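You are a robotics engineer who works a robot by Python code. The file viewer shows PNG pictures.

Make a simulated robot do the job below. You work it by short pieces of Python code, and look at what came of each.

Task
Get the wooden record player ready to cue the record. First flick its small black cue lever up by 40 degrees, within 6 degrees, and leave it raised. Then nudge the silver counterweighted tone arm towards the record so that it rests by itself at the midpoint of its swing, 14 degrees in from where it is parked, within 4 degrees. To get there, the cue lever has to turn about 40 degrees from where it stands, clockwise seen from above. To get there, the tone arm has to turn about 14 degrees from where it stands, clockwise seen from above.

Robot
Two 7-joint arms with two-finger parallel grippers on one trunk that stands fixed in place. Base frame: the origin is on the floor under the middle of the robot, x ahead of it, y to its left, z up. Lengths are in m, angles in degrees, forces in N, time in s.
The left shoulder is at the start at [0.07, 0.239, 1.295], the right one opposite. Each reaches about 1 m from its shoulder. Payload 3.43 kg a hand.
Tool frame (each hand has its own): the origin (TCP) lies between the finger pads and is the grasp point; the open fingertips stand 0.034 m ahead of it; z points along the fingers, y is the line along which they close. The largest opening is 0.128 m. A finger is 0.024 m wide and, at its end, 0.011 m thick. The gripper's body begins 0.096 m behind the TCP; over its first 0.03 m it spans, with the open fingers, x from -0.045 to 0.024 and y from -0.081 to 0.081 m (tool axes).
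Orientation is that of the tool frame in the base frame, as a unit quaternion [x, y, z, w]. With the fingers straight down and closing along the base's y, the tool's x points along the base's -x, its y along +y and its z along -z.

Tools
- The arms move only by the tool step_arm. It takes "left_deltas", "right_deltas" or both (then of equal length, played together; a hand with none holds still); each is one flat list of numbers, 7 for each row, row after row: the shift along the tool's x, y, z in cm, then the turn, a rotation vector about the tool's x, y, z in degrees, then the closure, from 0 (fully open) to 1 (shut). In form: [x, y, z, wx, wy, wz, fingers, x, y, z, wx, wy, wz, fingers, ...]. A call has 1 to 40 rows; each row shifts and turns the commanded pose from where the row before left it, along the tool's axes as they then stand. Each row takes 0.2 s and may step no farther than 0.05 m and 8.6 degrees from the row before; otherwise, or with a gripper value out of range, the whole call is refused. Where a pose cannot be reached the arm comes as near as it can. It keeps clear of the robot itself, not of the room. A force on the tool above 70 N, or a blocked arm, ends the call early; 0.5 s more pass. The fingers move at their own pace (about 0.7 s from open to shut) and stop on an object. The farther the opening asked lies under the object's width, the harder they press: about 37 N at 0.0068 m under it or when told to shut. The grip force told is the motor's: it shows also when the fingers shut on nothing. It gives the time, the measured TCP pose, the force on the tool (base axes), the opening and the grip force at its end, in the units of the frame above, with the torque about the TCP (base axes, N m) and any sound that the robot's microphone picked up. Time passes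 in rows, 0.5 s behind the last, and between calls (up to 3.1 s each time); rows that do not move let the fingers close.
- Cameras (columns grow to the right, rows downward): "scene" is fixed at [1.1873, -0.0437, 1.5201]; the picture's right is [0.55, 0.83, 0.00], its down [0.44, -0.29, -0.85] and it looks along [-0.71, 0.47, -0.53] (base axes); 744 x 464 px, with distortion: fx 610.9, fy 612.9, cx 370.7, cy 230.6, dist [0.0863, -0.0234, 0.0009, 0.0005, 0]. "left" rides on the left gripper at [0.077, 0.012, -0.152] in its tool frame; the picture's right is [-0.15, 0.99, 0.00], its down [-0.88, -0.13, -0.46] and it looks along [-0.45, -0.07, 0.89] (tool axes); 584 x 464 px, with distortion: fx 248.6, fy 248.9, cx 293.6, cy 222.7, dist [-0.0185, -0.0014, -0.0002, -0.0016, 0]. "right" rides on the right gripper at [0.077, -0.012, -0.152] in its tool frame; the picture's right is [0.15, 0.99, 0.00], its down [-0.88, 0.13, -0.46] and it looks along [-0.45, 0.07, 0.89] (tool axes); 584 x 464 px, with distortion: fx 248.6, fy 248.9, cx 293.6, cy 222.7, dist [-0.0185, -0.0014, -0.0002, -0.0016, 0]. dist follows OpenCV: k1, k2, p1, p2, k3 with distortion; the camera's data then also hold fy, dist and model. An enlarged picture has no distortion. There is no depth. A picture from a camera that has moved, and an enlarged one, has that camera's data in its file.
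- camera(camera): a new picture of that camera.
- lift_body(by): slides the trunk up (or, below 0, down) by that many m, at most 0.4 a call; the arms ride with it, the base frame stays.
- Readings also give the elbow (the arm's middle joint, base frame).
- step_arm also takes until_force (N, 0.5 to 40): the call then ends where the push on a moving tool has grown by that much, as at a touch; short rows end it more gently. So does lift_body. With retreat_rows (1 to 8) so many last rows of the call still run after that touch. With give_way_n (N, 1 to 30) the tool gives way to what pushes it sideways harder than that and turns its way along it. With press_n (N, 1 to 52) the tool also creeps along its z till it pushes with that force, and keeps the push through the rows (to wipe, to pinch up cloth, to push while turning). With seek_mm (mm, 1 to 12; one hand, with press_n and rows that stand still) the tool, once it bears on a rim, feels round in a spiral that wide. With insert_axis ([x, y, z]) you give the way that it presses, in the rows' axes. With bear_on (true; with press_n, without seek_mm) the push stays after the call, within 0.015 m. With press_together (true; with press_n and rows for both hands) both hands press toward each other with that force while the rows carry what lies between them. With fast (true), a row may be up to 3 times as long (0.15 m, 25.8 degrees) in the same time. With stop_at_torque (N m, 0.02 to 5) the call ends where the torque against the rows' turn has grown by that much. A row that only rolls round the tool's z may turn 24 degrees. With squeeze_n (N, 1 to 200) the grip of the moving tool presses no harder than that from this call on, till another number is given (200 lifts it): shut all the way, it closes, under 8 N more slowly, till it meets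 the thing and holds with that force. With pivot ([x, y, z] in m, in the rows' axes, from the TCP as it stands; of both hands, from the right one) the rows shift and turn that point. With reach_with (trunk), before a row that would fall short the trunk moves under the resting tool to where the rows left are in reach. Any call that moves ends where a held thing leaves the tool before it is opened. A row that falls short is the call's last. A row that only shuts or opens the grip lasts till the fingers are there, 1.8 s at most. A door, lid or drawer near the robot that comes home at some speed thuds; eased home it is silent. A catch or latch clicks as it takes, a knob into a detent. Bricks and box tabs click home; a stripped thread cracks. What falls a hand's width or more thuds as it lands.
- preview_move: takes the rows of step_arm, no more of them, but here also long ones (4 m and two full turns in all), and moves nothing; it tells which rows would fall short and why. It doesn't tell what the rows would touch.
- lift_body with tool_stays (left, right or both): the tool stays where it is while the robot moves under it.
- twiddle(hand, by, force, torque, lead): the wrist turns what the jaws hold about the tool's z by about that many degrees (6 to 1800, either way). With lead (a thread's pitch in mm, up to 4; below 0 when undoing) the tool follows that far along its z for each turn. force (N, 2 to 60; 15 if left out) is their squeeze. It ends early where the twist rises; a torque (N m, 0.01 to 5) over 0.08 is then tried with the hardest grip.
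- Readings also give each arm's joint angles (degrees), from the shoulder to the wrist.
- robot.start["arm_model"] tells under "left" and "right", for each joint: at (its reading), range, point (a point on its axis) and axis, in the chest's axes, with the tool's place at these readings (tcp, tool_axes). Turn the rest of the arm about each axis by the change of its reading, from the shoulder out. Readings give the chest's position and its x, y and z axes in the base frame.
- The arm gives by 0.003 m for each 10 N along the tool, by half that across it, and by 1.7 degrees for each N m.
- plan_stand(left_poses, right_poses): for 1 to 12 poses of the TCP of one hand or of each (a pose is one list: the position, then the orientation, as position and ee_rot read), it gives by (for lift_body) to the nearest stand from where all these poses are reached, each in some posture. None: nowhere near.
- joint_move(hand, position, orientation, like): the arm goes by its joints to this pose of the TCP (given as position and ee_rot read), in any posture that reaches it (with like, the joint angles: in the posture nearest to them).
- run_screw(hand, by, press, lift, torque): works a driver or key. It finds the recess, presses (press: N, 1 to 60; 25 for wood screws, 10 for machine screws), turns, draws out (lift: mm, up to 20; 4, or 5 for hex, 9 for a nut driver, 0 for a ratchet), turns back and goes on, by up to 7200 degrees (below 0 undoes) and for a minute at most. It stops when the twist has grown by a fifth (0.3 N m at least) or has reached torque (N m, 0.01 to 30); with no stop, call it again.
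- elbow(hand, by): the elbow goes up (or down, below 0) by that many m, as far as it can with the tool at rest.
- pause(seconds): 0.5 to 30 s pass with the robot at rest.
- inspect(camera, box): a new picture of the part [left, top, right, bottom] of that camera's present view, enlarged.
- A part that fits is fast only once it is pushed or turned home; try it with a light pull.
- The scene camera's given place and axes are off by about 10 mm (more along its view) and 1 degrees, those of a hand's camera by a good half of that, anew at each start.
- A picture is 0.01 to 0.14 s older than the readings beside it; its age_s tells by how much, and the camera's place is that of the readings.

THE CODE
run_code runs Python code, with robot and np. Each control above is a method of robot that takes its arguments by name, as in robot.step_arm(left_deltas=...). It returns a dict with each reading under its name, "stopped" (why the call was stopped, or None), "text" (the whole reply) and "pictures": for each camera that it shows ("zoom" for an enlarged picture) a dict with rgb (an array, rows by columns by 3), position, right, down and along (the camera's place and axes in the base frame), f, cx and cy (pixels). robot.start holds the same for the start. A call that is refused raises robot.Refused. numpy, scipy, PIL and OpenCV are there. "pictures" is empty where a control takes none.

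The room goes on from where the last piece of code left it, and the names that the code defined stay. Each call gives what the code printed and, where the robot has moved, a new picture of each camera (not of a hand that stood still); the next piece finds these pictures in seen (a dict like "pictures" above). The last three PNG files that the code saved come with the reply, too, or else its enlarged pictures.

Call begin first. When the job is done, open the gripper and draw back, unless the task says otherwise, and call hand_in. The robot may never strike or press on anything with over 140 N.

Request:
begin()

```text
The code runs in /workdir/runs/start0.
t: 0.0
left_position: [0.4024, 0.4235, 1.2188]
left_ee_rot: [-0.001, 1.0, 0.0, 0.0]
left_force: [0.2, 0.4, 0.5]
left_ft_torque: [0.04, 0.01, 0.01]
left_gripper_width: 0.1278
left_grasp_force: 0.0
left_joint angles: [-6.3, 118.0, 16.1, 126.9, 117.5, -80.1, 40.1]
left_elbow: [0.122, 0.6138, 1.4996]
right_position: [0.5752, 0.0414, 1.2316]
right_ee_rot: [0.0, 1.0, -0.001, 0.0]
right_force: [0.3, -0.3, 0.0]
right_ft_torque: [0.0, 0.0, 0.0]
right_gripper_width: 0.1279
right_grasp_force: 0.1
right_joint angles: [95.7, 7.9, -70.3, 88.3, -84.7, 110.5, -97.6]
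right_elbow: [0.4948, -0.2668, 1.3512]
trunk travel left (down, up): [-0.775, 0.165]
chest position: [0.0055, 0.0022, 1.2948]
chest axes: [[1.0, 0.0002, -0.0035], [-0.0002, 1.0, -0.0018], [0.0035, 0.0018, 1.0]]
at 0 s; pictures: scene, right, left
```

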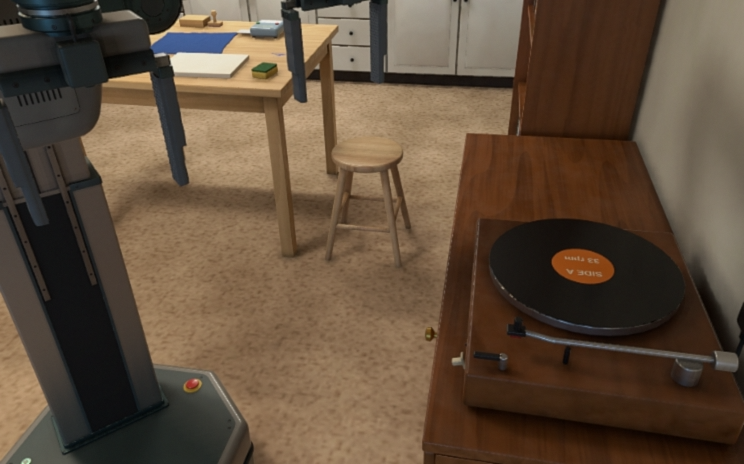

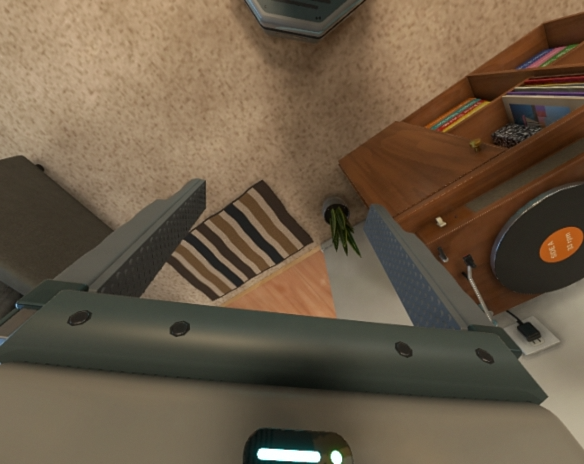

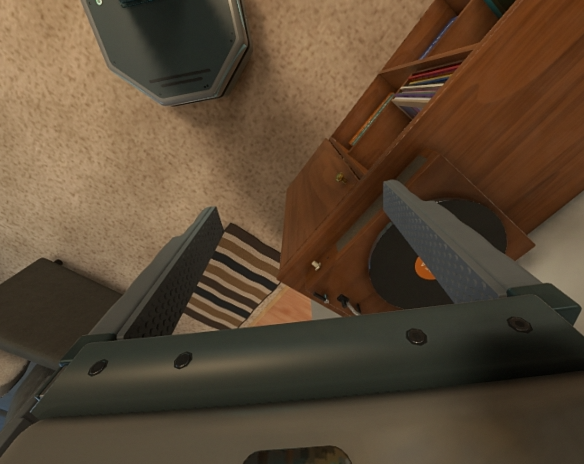

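```python
print(robot.start.keys())
for k,p in robot.start['pictures'].items():
    print(k,{a:(b if a!='rgb' else b.shape) for a,b in p.items()})
print(robot.start['arm_model'])
z1=robot.inspect(camera='scene',box=[440,290,600,400])
z2=robot.inspect(camera='scene',box=[440,200,744,450])
z3=robot.inspect(camera='scene',box=[620,310,744,410])
print(z1['text'])
```

```text
dict_keys(['stopped', 'text', 't', 'left_position', 'left_ee_rot', 'left_force', 'left_ft_torque', 'left_gripper_width', 'left_grasp_force', 'left_joint angles', 'left_elbow', 'right_position', 'right_ee_rot', 'right_force', 'right_ft_torque', 'right_gripper_width', 'right_grasp_force', 'right_joint angles', 'right_elbow', 'trunk travel left (down, up)', 'chest position', 'chest axes', 'pictures', 'arm_model'])
scene {'position': array([ 1.1873, -0.0437,  1.5201]), 'right': array([0.5522, 0.8337, 0.    ]), 'down': array([ 0.4381, -0.2902, -0.8508]), 'along': array([-0.7093,  0.4698, -0.5255]), 'f': 610.9, 'cx': 370.7, 'cy': 230.6, 'fy': 612.9, 'dist': array([ 0.0863, -0.0234,  0.0009,  0.0005,  0.    ]), 'model': 'radial', 'age_s': 0.044, 'rgb': (464, 744, 3)}
right {'position': array([0.4963, 0.031 , 1.3843]), 'right': array([-1.451e-01,  9.894e-01,  4.000e-04]), 'down': array([0.8809, 0.129 , 0.4553]), 'along': array([ 0.4505,  0.0664, -0.8903]), 'f': 248.6, 'cx': 293.6, 'cy': 222.7, 'fy': 248.9, 'dist': array([-0.0185, -0.0014, -0.0002, -0.0016,  0.    ]), 'model': 'radial', 'age_s': 0.031, 'rgb': (464, 584, 3)}
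left {'position': array([0.326 , 0.4346, 1.3704]), 'right': array([ 0.1454,  0.9894, -0.0016]), 'down': array([ 0.8808, -0.1287,  0.4557]), 'along': array([ 0.4507, -0.0676, -0.8902]), 'f': 248.6, 'cx': 293.6, 'cy': 222.7, 'fy': 248.9, 'dist': array([-0.0185, -0.0014, -0.0002, -0.0016,  0.    ]), 'model': 'radial', 'age_s': 0.046, 'rgb': (464, 584, 3)}
{'left': {'at': [-6.26, 118.04, 16.09, 126.86, 117.45, -80.14, 40.13], 'range': [[-66.0, 170.0], [-23.0, 147.0], [-147.0, 147.0], [2.0, 144.0], [-164.0, 164.0], [-115.0, 115.0], [-172.0, 172.0]], 'point': [[0.0655, 0.1609, 0.0009], [0.0655, 0.2371, 0.001], [0.0719, 0.3504, 0.0613], [0.1188, 0.6106, 0.2066], [0.2206, 0.5628, 0.2035], [0.3935, 0.4179, 0.165], [0.3939, 0.418, 0.11]], 'axis': [[0.0, -1.0, -0.0018], [0.9944, 0.0002, -0.1056], [-0.0496, -0.8818, -0.469], [0.186, 0.4532, -0.8718], [-0.7554, 0.6334, 0.1681], [-0.6433, -0.7655, -0.0064], [-0.0066, -0.0028, 1.0]], 'slides': [False, False, False, False, False, False, False], 'tcp': [0.3951, 0.4185, -0.071], 'tool_axes': [[-1.0, -0.0015, -0.0066], [-0.0015, 1.0, 0.0028], [0.0066, 0.0028, -1.0]]}, 'right': {'at': [95.74, 7.88, -70.27, 88.34, -84.71, 110.52, -97.62], 'range': [[-66.0, 170.0], [-23.0, 147.0], [-147.0, 147.0], [2.0, 144.0], [-164.0, 164.0], [-115.0, 115.0], [-172.0, 172.0]], 'point': [[0.0655, -0.1656, 0.0003], [0.0655, -0.2418, 0.0002], [0.1921, -0.2594, 0.0133], [0.4906, -0.2702, 0.0554], [0.5358, -0.1757, 0.0965], [0.5637, 0.0366, 0.1775], [0.564, 0.0367, 0.1225]], 'axis': [[0.0, -1.0, -0.0018], [0.1035, 0.0018, -0.9946], [0.9852, -0.1373, 0.1023], [-0.1435, -0.3361, 0.9308], [0.1219, 0.9274, 0.3536], [-0.9912, 0.1325, -0.0059], [0.0063, 0.0024, -1.0]], 'slides': [False, False, False, False, False, False, False], 'tcp': [0.5652, 0.0372, -0.0585], 'tool_axes':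 [[-1.0, 0.0, -0.0063], [-0.0001, 1.0, 0.0024], [0.0063, 0.0024, -1.0]]}}
4.24 times; it has an f, cx and cy of its own
at 0 s; pictures: 002_zoom.png, 003_zoom.png, 004_zoom.png
```

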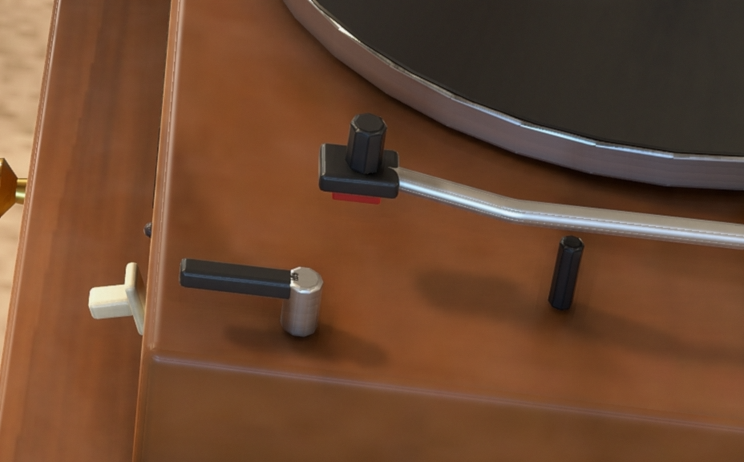

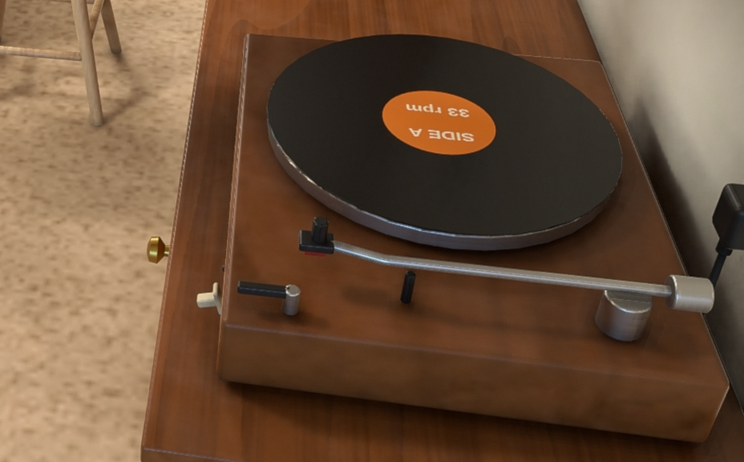

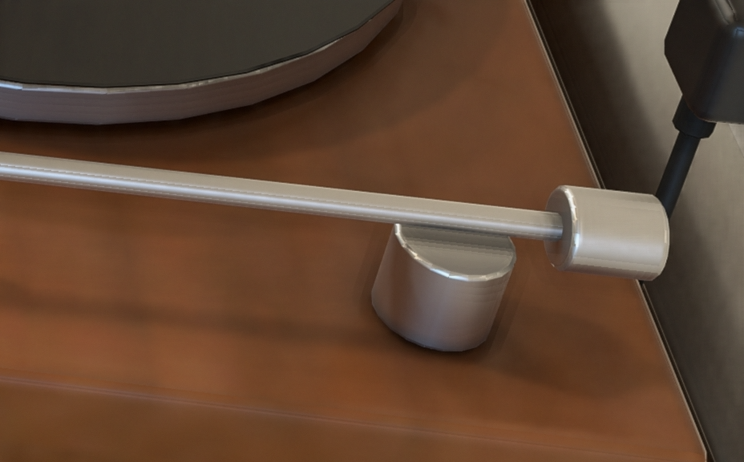

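```python
import cv2
from PIL import Image
from scipy.spatial.transform import Rotation as R
def ray(p,u,v):
    K=np.array([[p['f'],0,p['cx']],[0,p.get('fy',p['f']),p['cy']],[0,0,1.]])
    d=p.get('dist',None)
    if d is not None and np.any(d):
        x,y=cv2.undistortPoints(np.array([[[u,v]]],float),K,np.array(d,float))[0,0]
    else:
        x,y=(u-K[0,2])/K[0,0],(v-K[1,2])/K[1,1]
    r=np.array(p['right'])*x+np.array(p['down'])*y+np.array(p['along'])
    return np.array(p['position']),r/np.linalg.norm(r)
def proj(p,X):
    d=np.array(X)-p['position']
    c=np.array([d@p['right'],d@p['down'],d@p['along']])
    K=np.array([[p['f'],0,p['cx']],[0,p.get('fy',p['f']),p['cy']],[0,0,1.]])
    dist=p.get('dist',None)
    if dist is None: dist=np.zeros(5)
    return cv2.projectPoints(c[None],np.zeros(3),np.zeros(3),K,np.array(dist,float))[0][0,0]
def tri(obs):
    A=np.zeros((3,3));b=np.zeros(3);rs=[]
    for p,u,v in obs:
        o,r=ray(p,u,v);M=np.eye(3)-np.outer(r,r);A+=M;b+=M@o;rs.append((o,M))
    X=np.linalg.solve(A,b)
    return X,[round(float(np.linalg.norm(M@(X-o))),4) for o,M in rs]
def onz(p,u,v,z):
    o,r=ray(p,u,v);return o+r*(z-o[2])/r[2]
S1=z1['pictures']['zoom'];S2=z2['pictures']['zoom'];S3=z3['pictures']['zoom']
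print({a:b for a,b in S1.items() if a!='rgb'})
R1=robot.inspect(camera='right',box=[420,205,520,325])['pictures']['zoom']
L1=robot.inspect(camera='left',box=[290,245,390,325])['pictures']['zoom']
```

```text
{'position': array([ 1.1873, -0.0437,  1.5201]), 'right': array([0.5522, 0.8337, 0.    ]), 'down': array([ 0.4381, -0.2902, -0.8508]), 'along': array([-0.7093,  0.4698, -0.5255]), 'f': 2587.2, 'cx': -253.0, 'cy': -247.4, 'age_s': 0.044}
at 0 s; pictures: 005_zoom.png, 006_zoom.png
```

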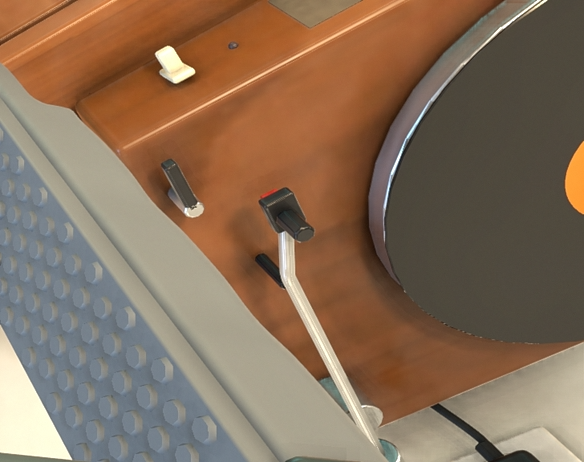

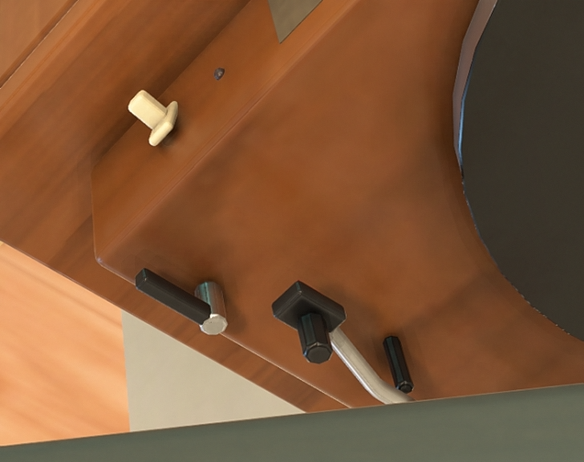

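```python
print('post top',tri([(S1,306,277),(R1,195,210),(L1,213,326)]))
print('lever tip top',tri([(S1,183,263),(R1,167,162),(L1,141,276)]))
print('knob top',tri([(S1,368,123),(R1,304,233),(L1,318,353)]))
print('rest top',tri([(S1,571,242),(L1,404,386)]))
print('corner top',tri([(S1,153,358),(R1,119,152),(L1,98,259)]))
print('switch',tri([(S1,91,303),(R1,163,50),(L1,135,100)]))
```

```text
post top (array([0.77264011, 0.44209755, 0.92760166]), [0.013, 0.0174, 0.0061])
lever tip top (array([0.7439944 , 0.41477004, 0.92457103]), [0.0138, 0.0184, 0.0066])
knob top (array([0.75727629, 0.48014041, 0.96291121]), [0.0132, 0.0174, 0.0062])
rest top (array([0.80692297, 0.52642286, 0.94052143]), [0.0034, 0.0034])
corner top (array([0.7530963 , 0.3973559 , 0.90174552]), [0.0118, 0.0161, 0.0061])
switch (array([0.69658589, 0.42147167, 0.86754522]), [0.0123, 0.017, 0.0064])
at 0 s; pictures: none, as the robot has not moved
```

```python
state={'left':(np.array(robot.start['left_position']),R.from_quat(robot.start['left_ee_rot'])),
       'right':(np.array(robot.start['right_position']),R.from_quat(robot.start['right_ee_rot']))}
grip={'left':0.0,'right':0.0}
last=robot.start
def upd(r):
    global last
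    last=r
    for h in ('left','right'):
        if h+'_position' in r:
            state[h]=(np.array(r[h+'_position']),R.from_quat(r[h+'_ee_rot']))
def down(yaw,tilt=0):
    # fingers down; yaw about base z; tilt>0: fingers point toward the hand's forward (-tool x)
    return R.from_euler('z',yaw,degrees=True)*R.from_quat([0,1,0,0])*R.from_euler('y',-tilt,degrees=True)
def rows_to(p0,R0,wps,g,step=0.03,astep=6):
    rows=[];p,Rc=p0,R0
    for (p1,R1_) in wps:
        p1=np.array(p1,float)
        rv=(Rc.inv()*R1_).as_rotvec()
        n=int(max(1,np.ceil(np.linalg.norm(p1-p)/step-1e-6),np.ceil(np.degrees(np.linalg.norm(rv))/astep-1e-6)))
        dp=(p1-p)/n
        for i in range(n):
            rows+=list(Rc.inv().apply(dp)*100)+list(np.degrees(rv/n))+[g]
            Rc=Rc*R.from_rotvec(rv/n)
        p=p1
    return [float(x) for x in rows]
def show(r,h='left'):
    print('t',r['t'],'stop',r['stopped'],'pos',r[h+'_position'],'rot',r[h+'_ee_rot'],'F',r[h+'_force'],'T',r[h+'_ft_torque'],'w',r[h+'_gripper_width'])
    for l in r['text'].split('\n'):
        if any(w in l.lower() for w in ('sound','heard','short','click','thud')): print('  !',l)
def move(p,Rt,h='left',g=None,step=0.03,astep=6,hold=0,**kw):
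    if g is not None: grip[h]=g
    rows=rows_to(*state[h],[(p,Rt)],grip[h],step,astep)+[0,0,0,0,0,0,grip[h]]*hold
    r=robot.step_arm(**{h+'_deltas':rows},**kw);upd(r);show(r,h);return r
rows=rows_to(*state['left'],[([0.74,0.43,1.12],down(50))],0)
print(robot.preview_move(left_deltas=rows)['text'])
```

```text
every row is in reach
at 0 s; pictures: scene
```

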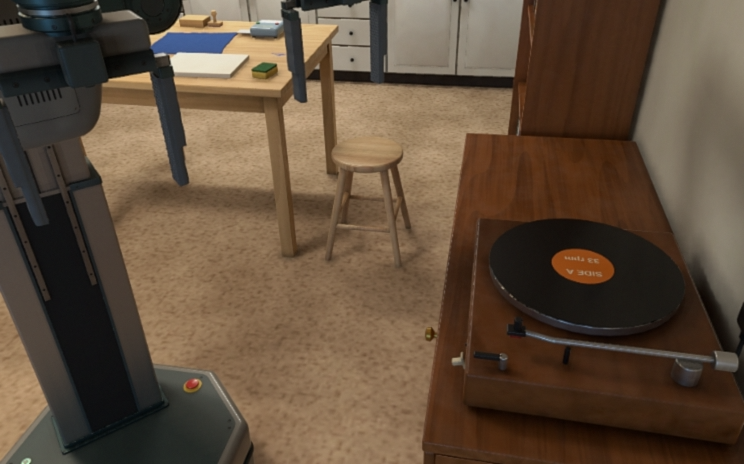

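```python
r=move([0.76,0.45,1.13],down(50))
print(r['text'])
views=[]
def keep(r,name):
    p=r['pictures']['left'];views.append((name,p,np.array(r['left_position']),R.from_quat(r['left_ee_rot'])));return p
print(r['pictures'].keys())
```

```text
t 3.9 stop None pos [0.7543, 0.447, 1.1309] rot [-0.416, 0.909, 0.0, 0.001] F [0.9, -0.2, -0.1] T [0.02, -0.01, 0.0] w 0.1278
  ! left hand out of reach, approached as far as the arm can: row 13 (row 13: joint 1, 2 at its end (1 is at the shoulder); short by 0.006 m and 1.0 degrees)
t: 3.9
left_position: [0.7543, 0.447, 1.1309]
left_ee_rot: [-0.416, 0.909, 0.0, 0.001]
left_force: [0.9, -0.2, -0.1]
left_ft_torque: [0.02, -0.01, 0.0]
left_gripper_width: 0.1278
left_grasp_force: 0.0
left_joint angles: [-64.9, 146.4, 40.7, 54.3, 127.8, -76.5, 56.2]
left_elbow: [0.4139, 0.4563, 1.4295]
left hand out of reach, approached as far as the arm can: row 13 (row 13: joint 1, 2 at its end (1 is at the shoulder); short by 0.006 m and 1.0 degrees)
right_position: [0.5752, 0.0411, 1.2317]
right_ee_rot: [0.0, 1.0, -0.001, -0.001]
right_force: [-0.1, 0.3, -0.4]
right_ft_torque: [0.0, -0.01, -0.03]
right_gripper_width: 0.1279
right_grasp_force: 0.0
right_joint angles: [95.9, 7.8, -70.2, 88.5, -84.5, 110.7, -97.3]
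right_elbow: [0.4955, -0.2658, 1.3488]
left joints allow a turn about the tool's z of: [220.0, -110.0]
trunk travel left (down, up): [-0.775, 0.165]
chest position: [0.0068, 0.0019, 1.2929]
chest axes: [[1.0, 0.0, -0.0048], [0.0, 1.0, -0.0014], [0.0048, 0.0014, 1.0]]
dict_keys([])
at 4 s; pictures: scene, left
```

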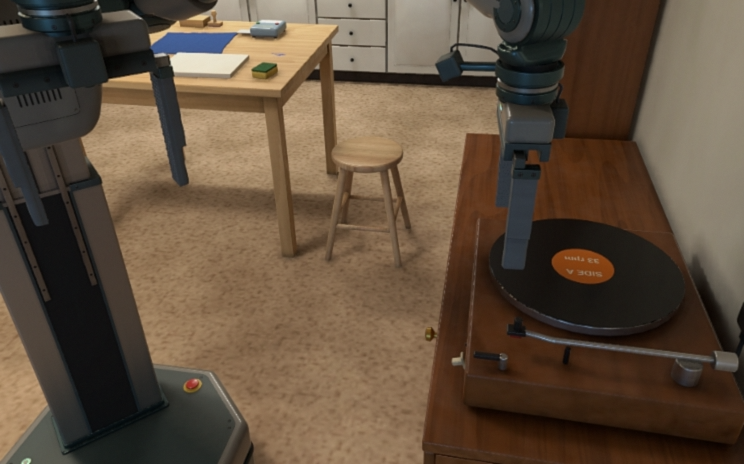

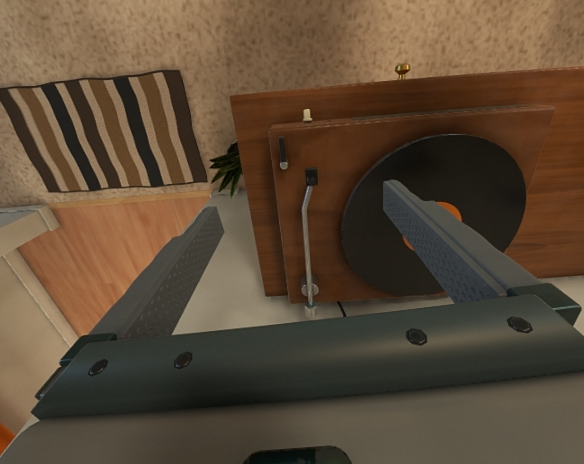

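```python
def snap(box,cam='left'):
    z=robot.inspect(camera=cam,box=[int(b) for b in box])['pictures']['zoom']
    z['hand']=(state['left'][0].copy(),state['left'][1])
    return z
A1=snap([250,110,360,200]);A2=snap([255,245,365,335])
am=robot.start['arm_model']['left']
def fk(q,chest=None):
    pts=np.array(am['point']);ax=np.array(am['axis']);dq=np.radians(np.array(q)-am['at'])
    Rt=np.eye(3);t=np.zeros(3);P=[]
    for i in range(7):
        P.append(Rt@pts[i]+t)
        Ri=R.from_rotvec(ax[i]/np.linalg.norm(ax[i])*dq[i]).as_matrix()
        t=Rt@(pts[i]-Ri@pts[i])+t;Rt=Rt@Ri
    p=Rt@am['tcp']+t;M=Rt@np.array(am['tool_axes']).T
    c=np.array(last['chest position']);C=np.array(last['chest axes']).T
    return C@p+c,C@M,[C@x+c for x in P]
print(fk(last['left_joint angles'])[:2])
from scipy.optimize import least_squares
rng=np.array(am['range'])
def ik_all(p,Rt,n=40):
    out=[]
    rs=np.random.RandomState(0)
    for k in range(n):
        q0=rs.uniform(rng[:,0],rng[:,1])
        def f(q):
            a,M,_=fk(q)
            return np.r_[(a-p)*100,(R.from_matrix(M).inv()*Rt).as_rotvec()*30,0.05*((q-rng.mean(1))/(rng[:,1]-rng[:,0])*2)**3]
        s=least_squares(f,q0,bounds=(rng[:,0],rng[:,1]),max_nfev=100)
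        if np.linalg.norm(s.fun[:6])<0.1:
            q=s.x
            if not any(np.abs(q-o).max()<10 for o in out): out.append(q)
    return out
for q in ik_all(np.array([0.76,0.45,1.0]),down(50),20):
    print(q.round(0),'margin',np.minimum(q-rng[:,0],rng[:,1]-q).min().round(0),'elbow',fk(q)[2][3].round(2))
```

```text
(array([0.75101856, 0.44381566, 1.13346308]), array([[-0.65327227, -0.75712353,  0.00543103],
       [-0.75715183,  0.6532767 ,  0.00120482],
       [-0.00445587, -0.00331491, -1.00002273]]))
[  88.   39.  -96.   50.  -87.   83. -119.] margin 32.0 elbow [0.43 0.48 1.27]
[  70.   34.  -47.   50.   56. -102.   56.] margin 13.0 elbow [0.43 0.46 1.19]
[  76.   -3.   65.   50.  117.   99. -172.] margin 0.0 elbow [0.49 0.25 1.2 ]
[ 87.  -5.  94.  50. -90. -85.   5.] margin 18.0 elbow [0.5  0.23 1.27]
[  72.   -1.   55.   50.  -54. -103.   10.] margin 12.0 elbow [0.49 0.26 1.18]
[ 78.  38. -71.  50.  75. -93.  60.] margin 22.0 elbow [0.42 0.48 1.23]
[  97.   -2.  122.   50.   63.   71. -172.] margin 0.0 elbow [0.5  0.26 1.33]
[  83.   39.  -84.   50.  -95.   87. -119.] margin 28.0 elbow [0.42 0.48 1.25]
[ 82.  39. -82.  50.  84. -88.  61.] margin 27.0 elbow [0.42 0.48 1.25]
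at 4 s; pictures: 011_zoom.png, 012_zoom.png
```

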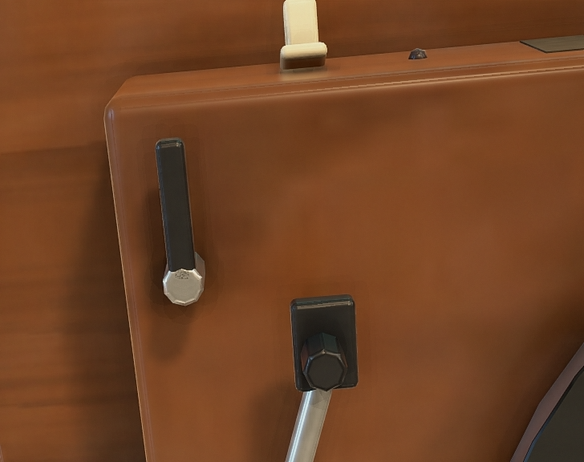

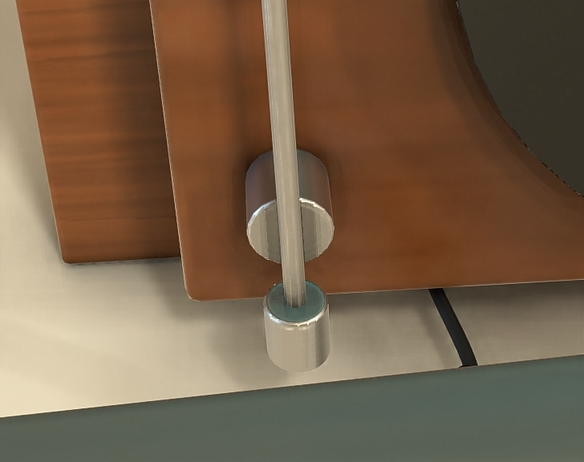

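```python
S0=robot.start['pictures']['scene']
for uv in [(467,134),(636,141),(424,446)]: print(uv,onz(S0,*uv,0.83).round(3))
r=move([0.55,0.40,1.20],down(40))
for q in ik_all(np.array([0.58,0.40,1.20]),down(40),12):
    print(q.round(0),'margin',np.minimum(q-rng[:,0],rng[:,1]-q).min().round(0),'elbow',fk(q)[2][3].round(2))
print(r['left_joint angles'])
```

```text
(467, 134) [-0.03   1.094  0.83 ]
(636, 141) [0.269 1.442 0.83 ]
(424, 446) [0.759 0.327 0.83 ]
t 6.1 stop None pos [0.5492, 0.4036, 1.2028] rot [-0.344, 0.939, 0.001, 0.003] F [-0.2, 0.5, 0.1] T [0.02, -0.01, 0.02] w 0.1278
[ 116.   58. -105.   99.  -76.   95. -101.] margin 20.0 elbow [0.3  0.59 1.4 ]
[ 92. -23.  70.  99.  85. 110. 143.] margin 0.0 elbow [0.48 0.1  1.32]
[110.  59. -97.  99. 102. -99.  80.] margin 16.0 elbow [0.31 0.59 1.38]
[  92.  -23.   70.   99.  -95. -110.  -37.] margin 0.0 elbow [0.48 0.1  1.32]
[-35.2, 128.5, 34.4, 105.3, 117.9, -75.5, 74.7]
at 6 s; pictures: scene, left
```

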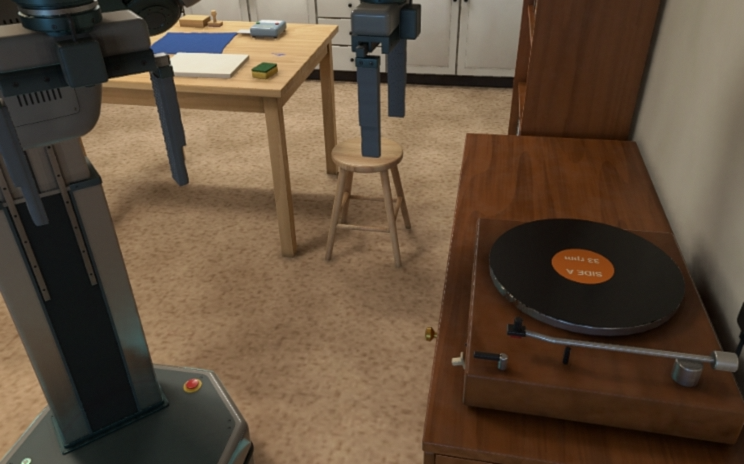

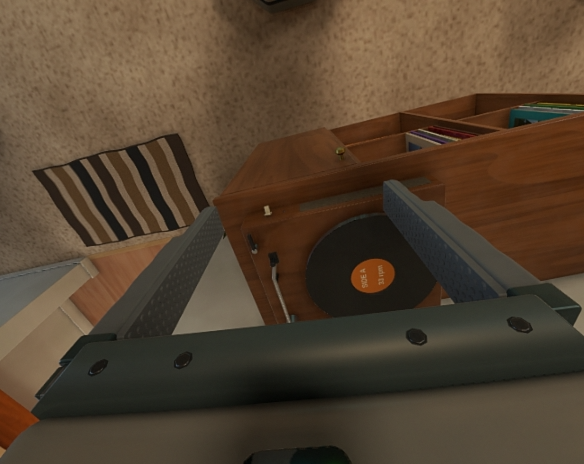

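```python
B1=snap([225,190,315,300])
try:
    r=robot.joint_move(hand='left',position=[0.58,0.40,1.20],orientation=[float(x) for x in down(40).as_quat()],like=[105,59,-92,99,100,-100,80])
    upd(r);print(r['text'])
except robot.Refused as e: print(e)
```

```text
t: 13.6
left_position: [0.5795, 0.4011, 1.1985]
left_ee_rot: [-0.343, 0.939, 0.0, 0.001]
left_force: [-0.4, -1.3, -1.1]
left_ft_torque: [0.0, -0.04, 0.0]
left_gripper_width: 0.1278
left_grasp_force: 0.1
left_joint angles: [103.3, 59.4, -86.4, 99.9, 99.3, -103.4, 82.0]
left_elbow: [0.3106, 0.5908, 1.3572]
right_position: [0.5753, 0.0411, 1.2316]
right_ee_rot: [0.0, 1.0, -0.001, -0.001]
right_force: [0.0, 0.7, -0.2]
right_ft_torque: [0.01, -0.03, -0.03]
right_gripper_width: 0.1279
right_grasp_force: 0.1
right_joint angles: [95.3, 7.8, -69.8, 88.6, -85.1, 111.0, -97.4]
right_elbow: [0.4963, -0.2676, 1.3461]
trunk travel left (down, up): [-0.775, 0.165]
chest position: [0.0061, 0.0019, 1.2961]
chest axes: [[1.0, 0.0, -0.0043], [0.0, 1.0, -0.0017], [0.0043, 0.0017, 1.0]]
at 14 s; pictures: scene, left, 015_zoom.png
```

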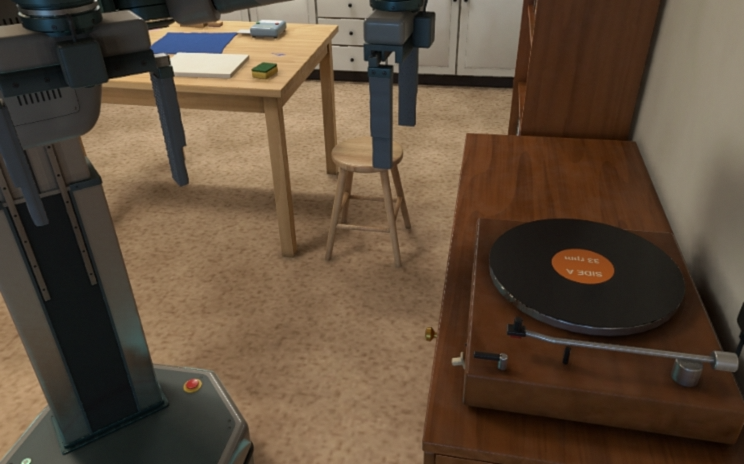

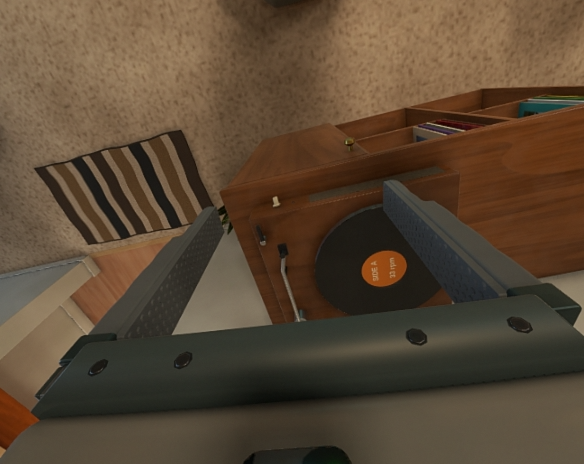

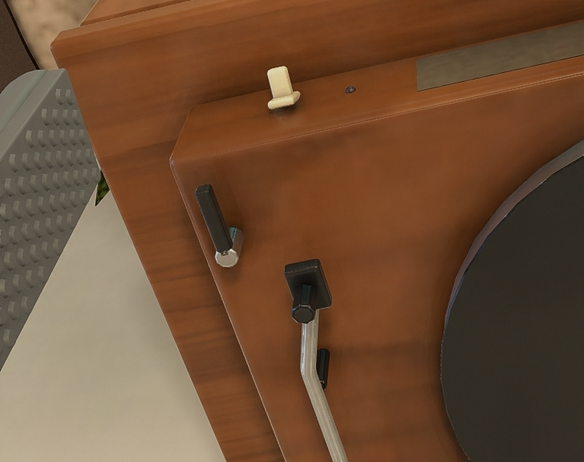

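```python
print('post',tri([(A1,183,286),(B1,226,257)]),'knob',tri([(A1,324,370),(B1,302,313)]))
r=move([0.77,0.45,1.10],down(50))
r=move([0.77,0.45,1.06],down(50),hold=2)
print(r['left_joint angles'])
def snapat(X,w=110,cam='left'):
    p=robot.camera(camera=cam)['pictures'][cam]
    u,v=proj(p,X);H,W=p['rgb'].shape[:2];h=w*H/W
    l=min(max(u-w/2,0),W-w);t=min(max(v-h/2,0),H-h)
    return snap([l,t,l+w,t+h],cam)
C1=snapat([0.76,0.445,0.93],130)
C2=snapat([0.93,0.65,0.93],100)
```

```text
post (array([0.77539723, 0.4451545 , 0.91708108]), [0.0007, 0.0007]) knob (array([0.76024368, 0.4835432 , 0.95318791]), [0.0007, 0.0007])
t 15.9 stop None pos [0.7721, 0.4484, 1.1026] rot [-0.423, 0.906, 0.001, -0.004] F [0.3, 0.9, 0.5] T [0.0, 0.01, 0.04] w 0.1278
t 17.1 stop None pos [0.7688, 0.448, 1.0582] rot [-0.422, 0.907, 0.0, 0.002] F [0.1, 0.0, 0.9] T [0.0, -0.01, 0.01] w 0.1278
[89.1, 38.7, -88.6, 50.4, 88.6, -89.7, 61.6]
at 17 s; pictures: scene, left, 021_zoom.png, 023_zoom.png
```

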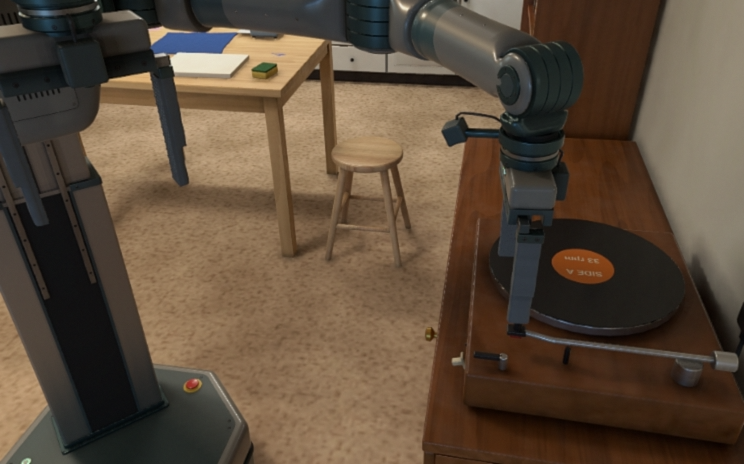

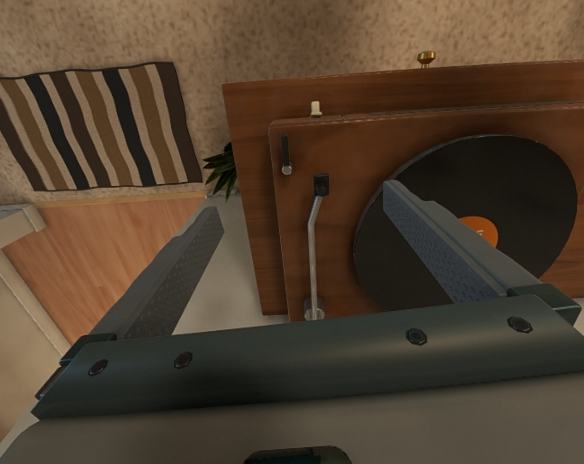

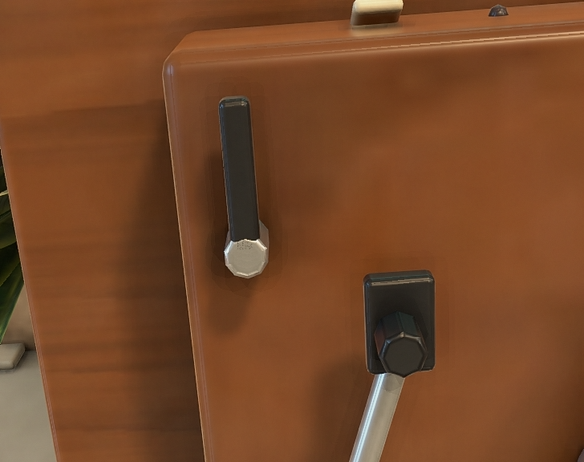

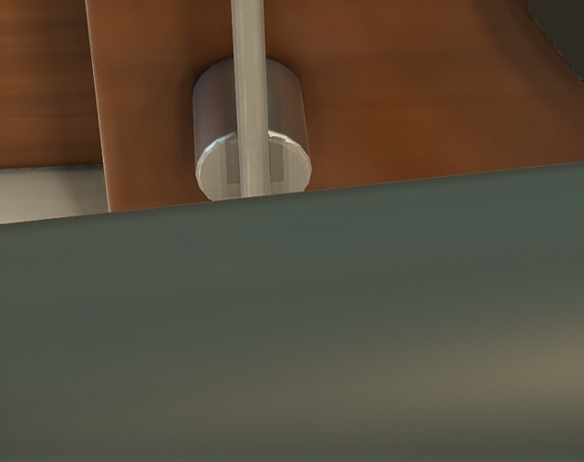

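```python
def settle(s=0.6):
    r=robot.pause(seconds=s);upd(r);show(r);return r
def handfrom(z):
    return z['hand']
settle()
print(C1['position'],state['left'][0]+state['left'][1].apply([0.077,0.012,-0.152]))
C1=snapat([0.76,0.445,0.93],130)
r=move([0.78,0.44,1.06],down(-20),hold=2);settle()
print(last['left_joint angles'])
D1=snapat([0.76,0.445,0.93],130)
r=move([0.76,0.47,1.06],down(120),hold=2);settle()
print(last['left_joint angles'])
E1=snapat([0.76,0.445,0.93],130)
```

```text
t 17.7 stop None pos [0.7687, 0.4478, 1.0582] rot [-0.422, 0.907, 0.0, 0.002] F [0.4, -0.1, 0.5] T [0.01, -0.02, 0.02] w 0.1278
[0.7089 0.3947 1.211 ] [0.70937497 0.39637204 1.20989939]
t 20.9 stop None pos [0.7806, 0.4425, 1.0583] rot [0.174, 0.985, 0.002, 0.0] F [-0.5, 1.3, -0.5] T [-0.05, 0.04, 0.0] w 0.1278
t 21.5 stop None pos [0.7808, 0.4422, 1.0587] rot [0.174, 0.985, 0.001, 0.0] F [0.5, -0.2, 0.3] T [0.01, 0.01, -0.05] w 0.1278
[87.2, 35.8, -85.0, 45.3, 85.8, -90.4, -10.6]
t 26.7 stop None pos [0.7588, 0.4691, 1.062] rot [0.866, -0.5, -0.001, 0.001] F [-0.6, -0.7, 0.3] T [-0.03, 0.02, -0.01] w 0.1278
t 27.3 stop None pos [0.7588, 0.469, 1.0619] rot [0.866, -0.501, -0.001, 0.001] F [0.8, -0.8, 0.4] T [0.01, 0.03, 0.02] w 0.1278
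[87.1, 40.5, -83.7, 50.5, 85.5, -91.9, 129.7]
at 27 s; pictures: scene, left, 027_zoom.png, 031_zoom.png, 035_zoom.png
```

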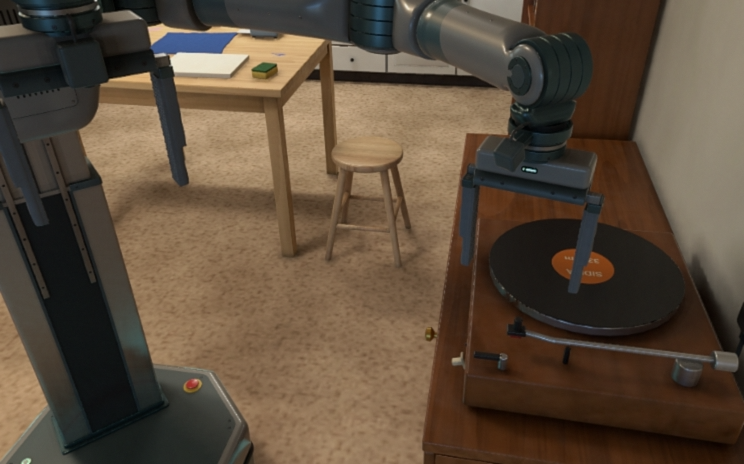

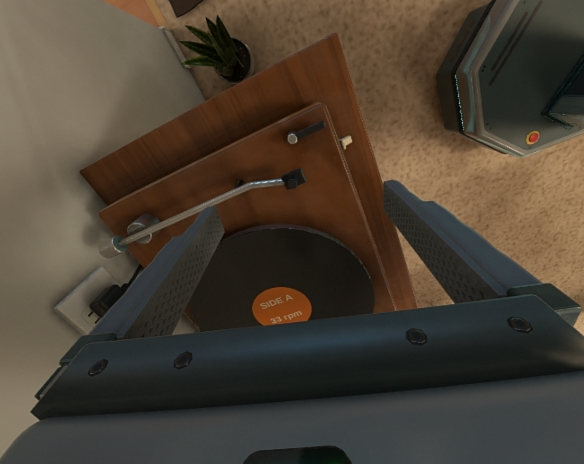

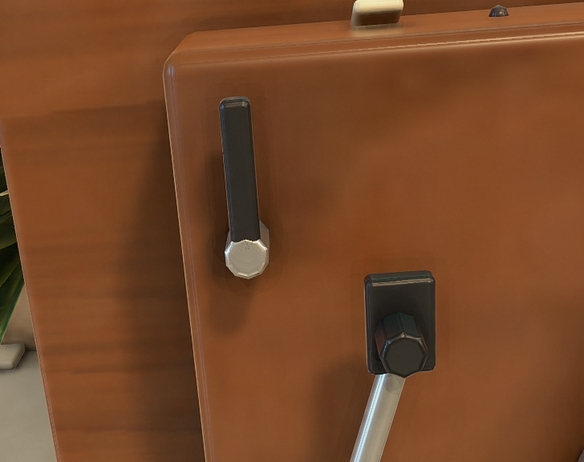

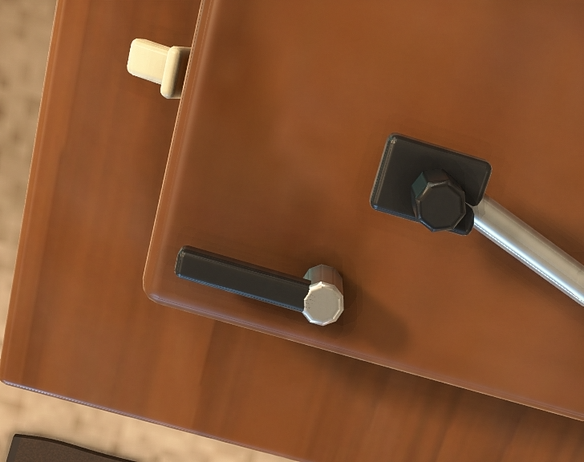

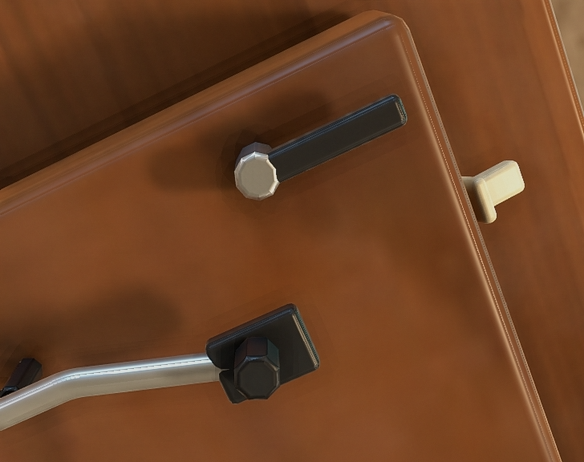

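```python
E2=snap([85,195,185,275])
r=move([0.73,0.41,1.05],down(50,25),hold=2);settle()
print(last['left_joint angles'])
F1=snapat([0.76,0.445,0.93],130)
F2=snapat([0.92,0.65,0.93],100)
```

```text
t 30.5 stop None pos [0.7294, 0.4092, 1.0498] rot [-0.413, 0.884, 0.092, 0.198] F [-1.4, -0.8, 0.2] T [-0.02, 0.0, 0.01] w 0.1278
t 31.1 stop None pos [0.7293, 0.4092, 1.0499] rot [-0.413, 0.884, 0.091, 0.197] F [-0.5, 0.0, 0.4] T [0.03, 0.0, 0.02] w 0.1278
[89.8, 46.9, -94.9, 88.4, 64.7, -86.0, 93.7]
at 31 s; pictures: scene, left, 037_zoom.png, 041_zoom.png, 043_zoom.png
```

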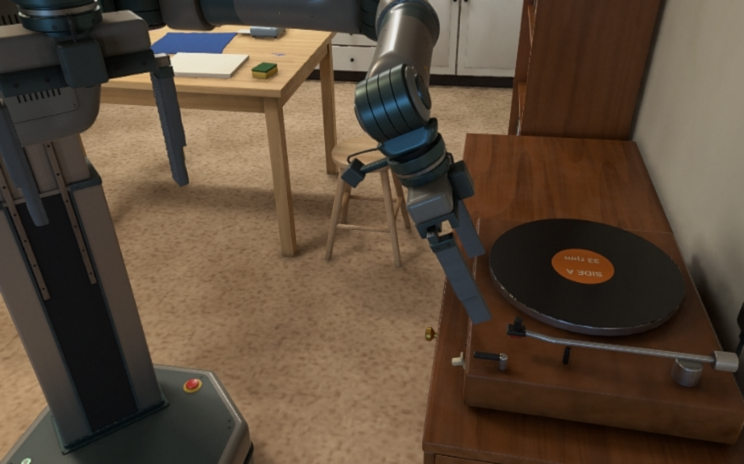

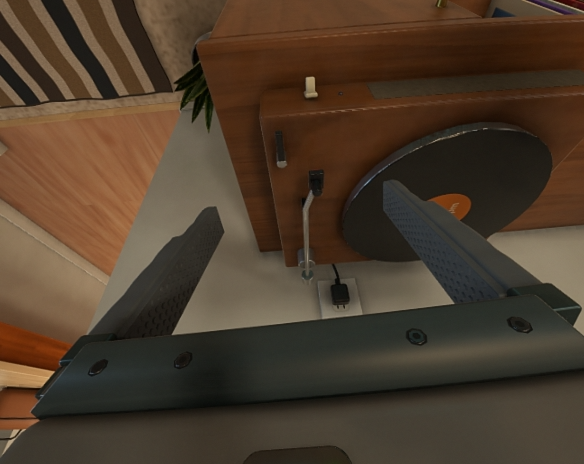

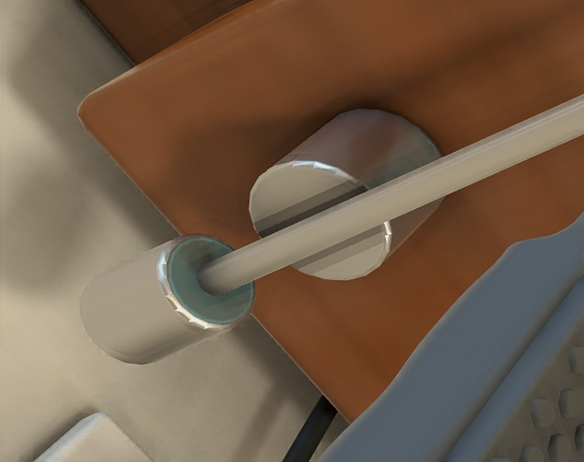

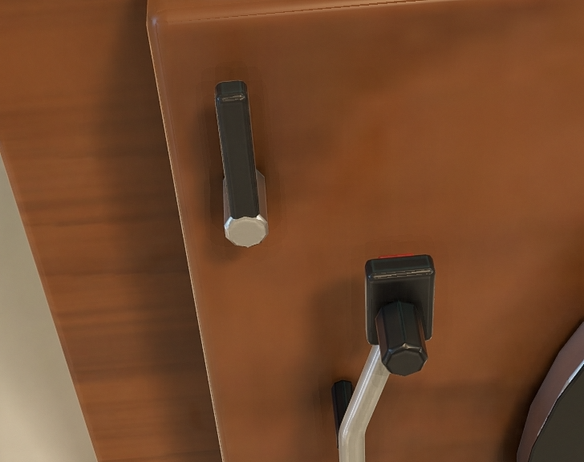

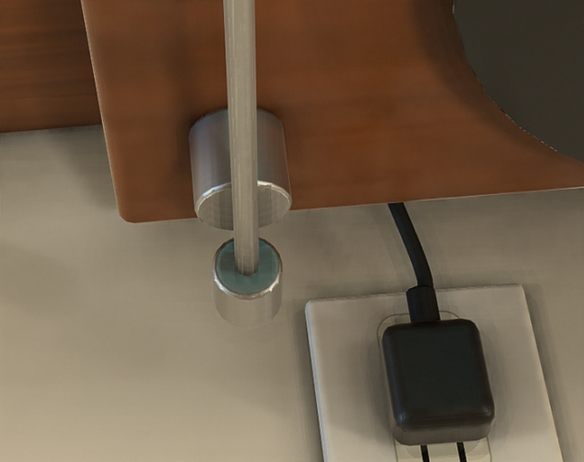

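```python
obs={
'post':[(A1,183,287),(B1,226,258),(C1,246,259),(D1,323,303),(E1,256,177),(F1,245,231)],
'knob':[(A1,324,371),(B1,302,313),(C1,404,356),(D1,440,208),(E1,257,379),(F1,405,360)],
'tip':[(A1,170,145),(B1,204,191),(C1,234,104),(D1,181,262),(E1,401,109),(F1,232,98)],
'pivot':[(A2,290,231),(E2,320,220),(F2,244,205)],
'cw':[(A2,295,301),(E2,209,279),(F2,246,268)],
}
sobs={'post':(S1,306,277),'knob':(S1,368,123),'tip':(S1,184,263),'pivot':(S3,455,250),'cw':(S3,562,226)}
def corr(p,x):
    M=np.array([p['right'],p['down'],p['along']]).T
    U,_,Vt=np.linalg.svd(M);M=U@Vt
    q=dict(p);q['position']=p['position']+M@x[:3]
    M2=M@R.from_rotvec(x[3:6]).as_matrix()
    q['right'],q['down'],q['along']=M2.T
    return q
names=list(obs)
X0=np.array([tri(obs[n])[0] for n in names])
def res(x):
    out=[]
    for i,n in enumerate(names):
        X=x[12+3*i:15+3*i]
        for p,u,v in obs[n]:
            q=corr(p,x[:6]);out+=list((proj(q,X)-[u,v])/p['f']*np.linalg.norm(X-q['position'])/0.0005)
        p,u,v=sobs[n];q=corr(p,x[6:12]);out+=list((proj(q,X)-[u,v])/p['f']*np.linalg.norm(X-q['position'])/0.0007)
    out+=list(x[:3]/0.004)+list(x[3:6]/0.008)+list(x[6:9]/0.01)+list(x[9:12]/0.017)
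    return np.array(out)
s=least_squares(res,np.r_[np.zeros(12),X0.ravel()],x_scale=0.001)
xc=s.x[:6];xs=s.x[6:12]
print('cam',xc[:3]*1000,np.degrees(xc[3:]),'scene',xs[:3]*1000,np.degrees(xs[3:]))
P={n:s.x[12+3*i:15+3*i] for i,n in enumerate(names)}
sd=np.sqrt(np.diag(np.linalg.inv(s.jac.T@s.jac)))
for i,n in enumerate(names):print(n,P[n].round(4),(sd[12+3*i:15+3*i]*1000).round(1),X0[i].round(4))
print((s.fun*0.5).round(1))
def ang(a,b):d=b-a;return np.degrees(np.arctan2(d[1],d[0])),np.linalg.norm(d[:2])
print('lever',ang(P['post'],P['tip']),'arm',ang(P['pivot'],P['knob']),ang(P['cw'],P['pivot']))
```

```text
cam [-2.63753984 -3.02451746  3.20133629] [ 0.09738796 -0.6509958   0.25202998] scene [-5.6757275   7.92546783 -9.33973919] [-1.00741197  0.06168003  0.93215591]
post [0.7782 0.4375 0.9128] [0.3 0.3 0.8] [0.7756 0.4421 0.9187]
knob [0.7629 0.4763 0.949 ] [0.3 0.3 0.9] [0.7602 0.4806 0.9545]
tip [0.75   0.4098 0.9122] [0.3 0.3 0.9] [0.7479 0.4143 0.9182]
pivot [0.9282 0.6244 0.9187] [0.9 1.  1. ] [0.9205 0.6272 0.9258]
cw [0.9455 0.6415 0.93  ] [0.9 1.1 1. ] [0.9378 0.6444 0.9363]
[-0.7 -0.8  0.3 -0.1  0.7  0.7  0.2  0.2  0.1 -0.1 -0.   0.2 -0.2  0.1
 -0.3 -0.9  0.5  0.3  0.1  0.5  0.  -0.6  0.1 -0.5 -0.4  0.3  0.2 -0.
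 -0.7 -1.  -0.7 -0.   0.9  1.1  0.  -0.3 -0.2  0.6 -0.3 -0.1 -0.1 -0.
  0.   0.   0.3 -0.3 -0.3 -0.3  0.7 -0.8 -0.2  0.7  0.2  0.1  0.3  0.2
 -0.5  0.7 -0.3 -0.4  0.4  0.1 -0.7  0.3 -0.3  0.4 -0.5 -0.5  0.   0.5]
lever (np.float64(-135.5282169338395), np.float64(0.0394739609967486)) arm (np.float64(-138.14329671956745), np.float64(0.2219587528085755)) (np.float64(-135.35716430603688), np.float64(0.024387226247948073))
at 31 s; pictures: none, as the robot has not moved
```

```python
cL=lambda p:corr(p,xc)
cS=lambda p:corr(p,xs)
print('deck corner',tri([(cL(C1),171,68),(cL(D1),152,296),(cL(E1),393,22),(cL(F1),153,22),(cS(S1),153,358)]))
print('headshell top front -b corner',tri([(cL(C1),367,282),(cL(D1),375,205),(cL(E1),293,309),(cL(F1),368,276),(cS(S1),321,177)]))
print('headshell top front +b corner',tri([(cL(C1),432,279),(cL(D1),394,139),(cL(E1),318,366),(cL(F1),432,272),(cS(S1),323,146)]))
print('rest top',tri([(cS(S1),571,242),(cL(B1),322,383)]))
post=P['post'];th0=-135.5
def ab(th): 
    t=np.radians(th);return np.array([np.cos(t),np.sin(t),0]),np.array([np.sin(t),-np.cos(t),0])
a0,b0=ab(th0)
pt=post+a0*0.036-b0*0.026
print(pt)
r=move([pt[0],pt[1],1.05],down(20),g=1.0)
r=move([pt[0],pt[1],1.02],down(-45.5),hold=2);settle()
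print(last['left_joint angles'])
G1=snapat([pt[0],pt[1],0.96],130)
G2=snapat([pt[0],pt[1],0.97],160,'scene')
```

```text
deck corner (array([0.75786406, 0.39153446, 0.88674186]), [0.0006, 0.0004, 0.0006, 0.0009, 0.0008])
headshell top front -b corner (array([0.75868349, 0.46186974, 0.92967743]), [0.0008, 0.0006, 0.0002, 0.0004, 0.0003])
headshell top front +b corner (array([0.74728183, 0.47352921, 0.92972154]), [0.0006, 0.0004, 0.0004, 0.0006, 0.0005])
rest top (array([0.8194743 , 0.51654769, 0.91756875]), [0.0003, 0.0003])
[0.77074199 0.39367354 0.91282644]
t 33.0 stop None pos [0.7709, 0.3955, 1.0501] rot [-0.174, 0.985, -0.004, -0.003] F [0.2, -0.8, 0.0] T [0.03, -0.02, 0.01] w 0.0001
t 35.8 stop None pos [0.7722, 0.393, 1.0205] rot [0.388, 0.922, 0.003, 0.001] F [-0.3, 0.3, -0.4] T [0.0, -0.02, -0.01] w 0.0001
t 36.4 stop None pos [0.7724, 0.3929, 1.0208] rot [0.387, 0.922, 0.003, 0.0] F [-0.4, 0.4, 0.6] T [-0.03, 0.0, 0.03] w 0.0001
[85.2, 35.9, -87.0, 54.1, 86.2, -87.4, -27.4]
at 36 s; pictures: scene, left, 049_zoom.png, 051_zoom.png
```

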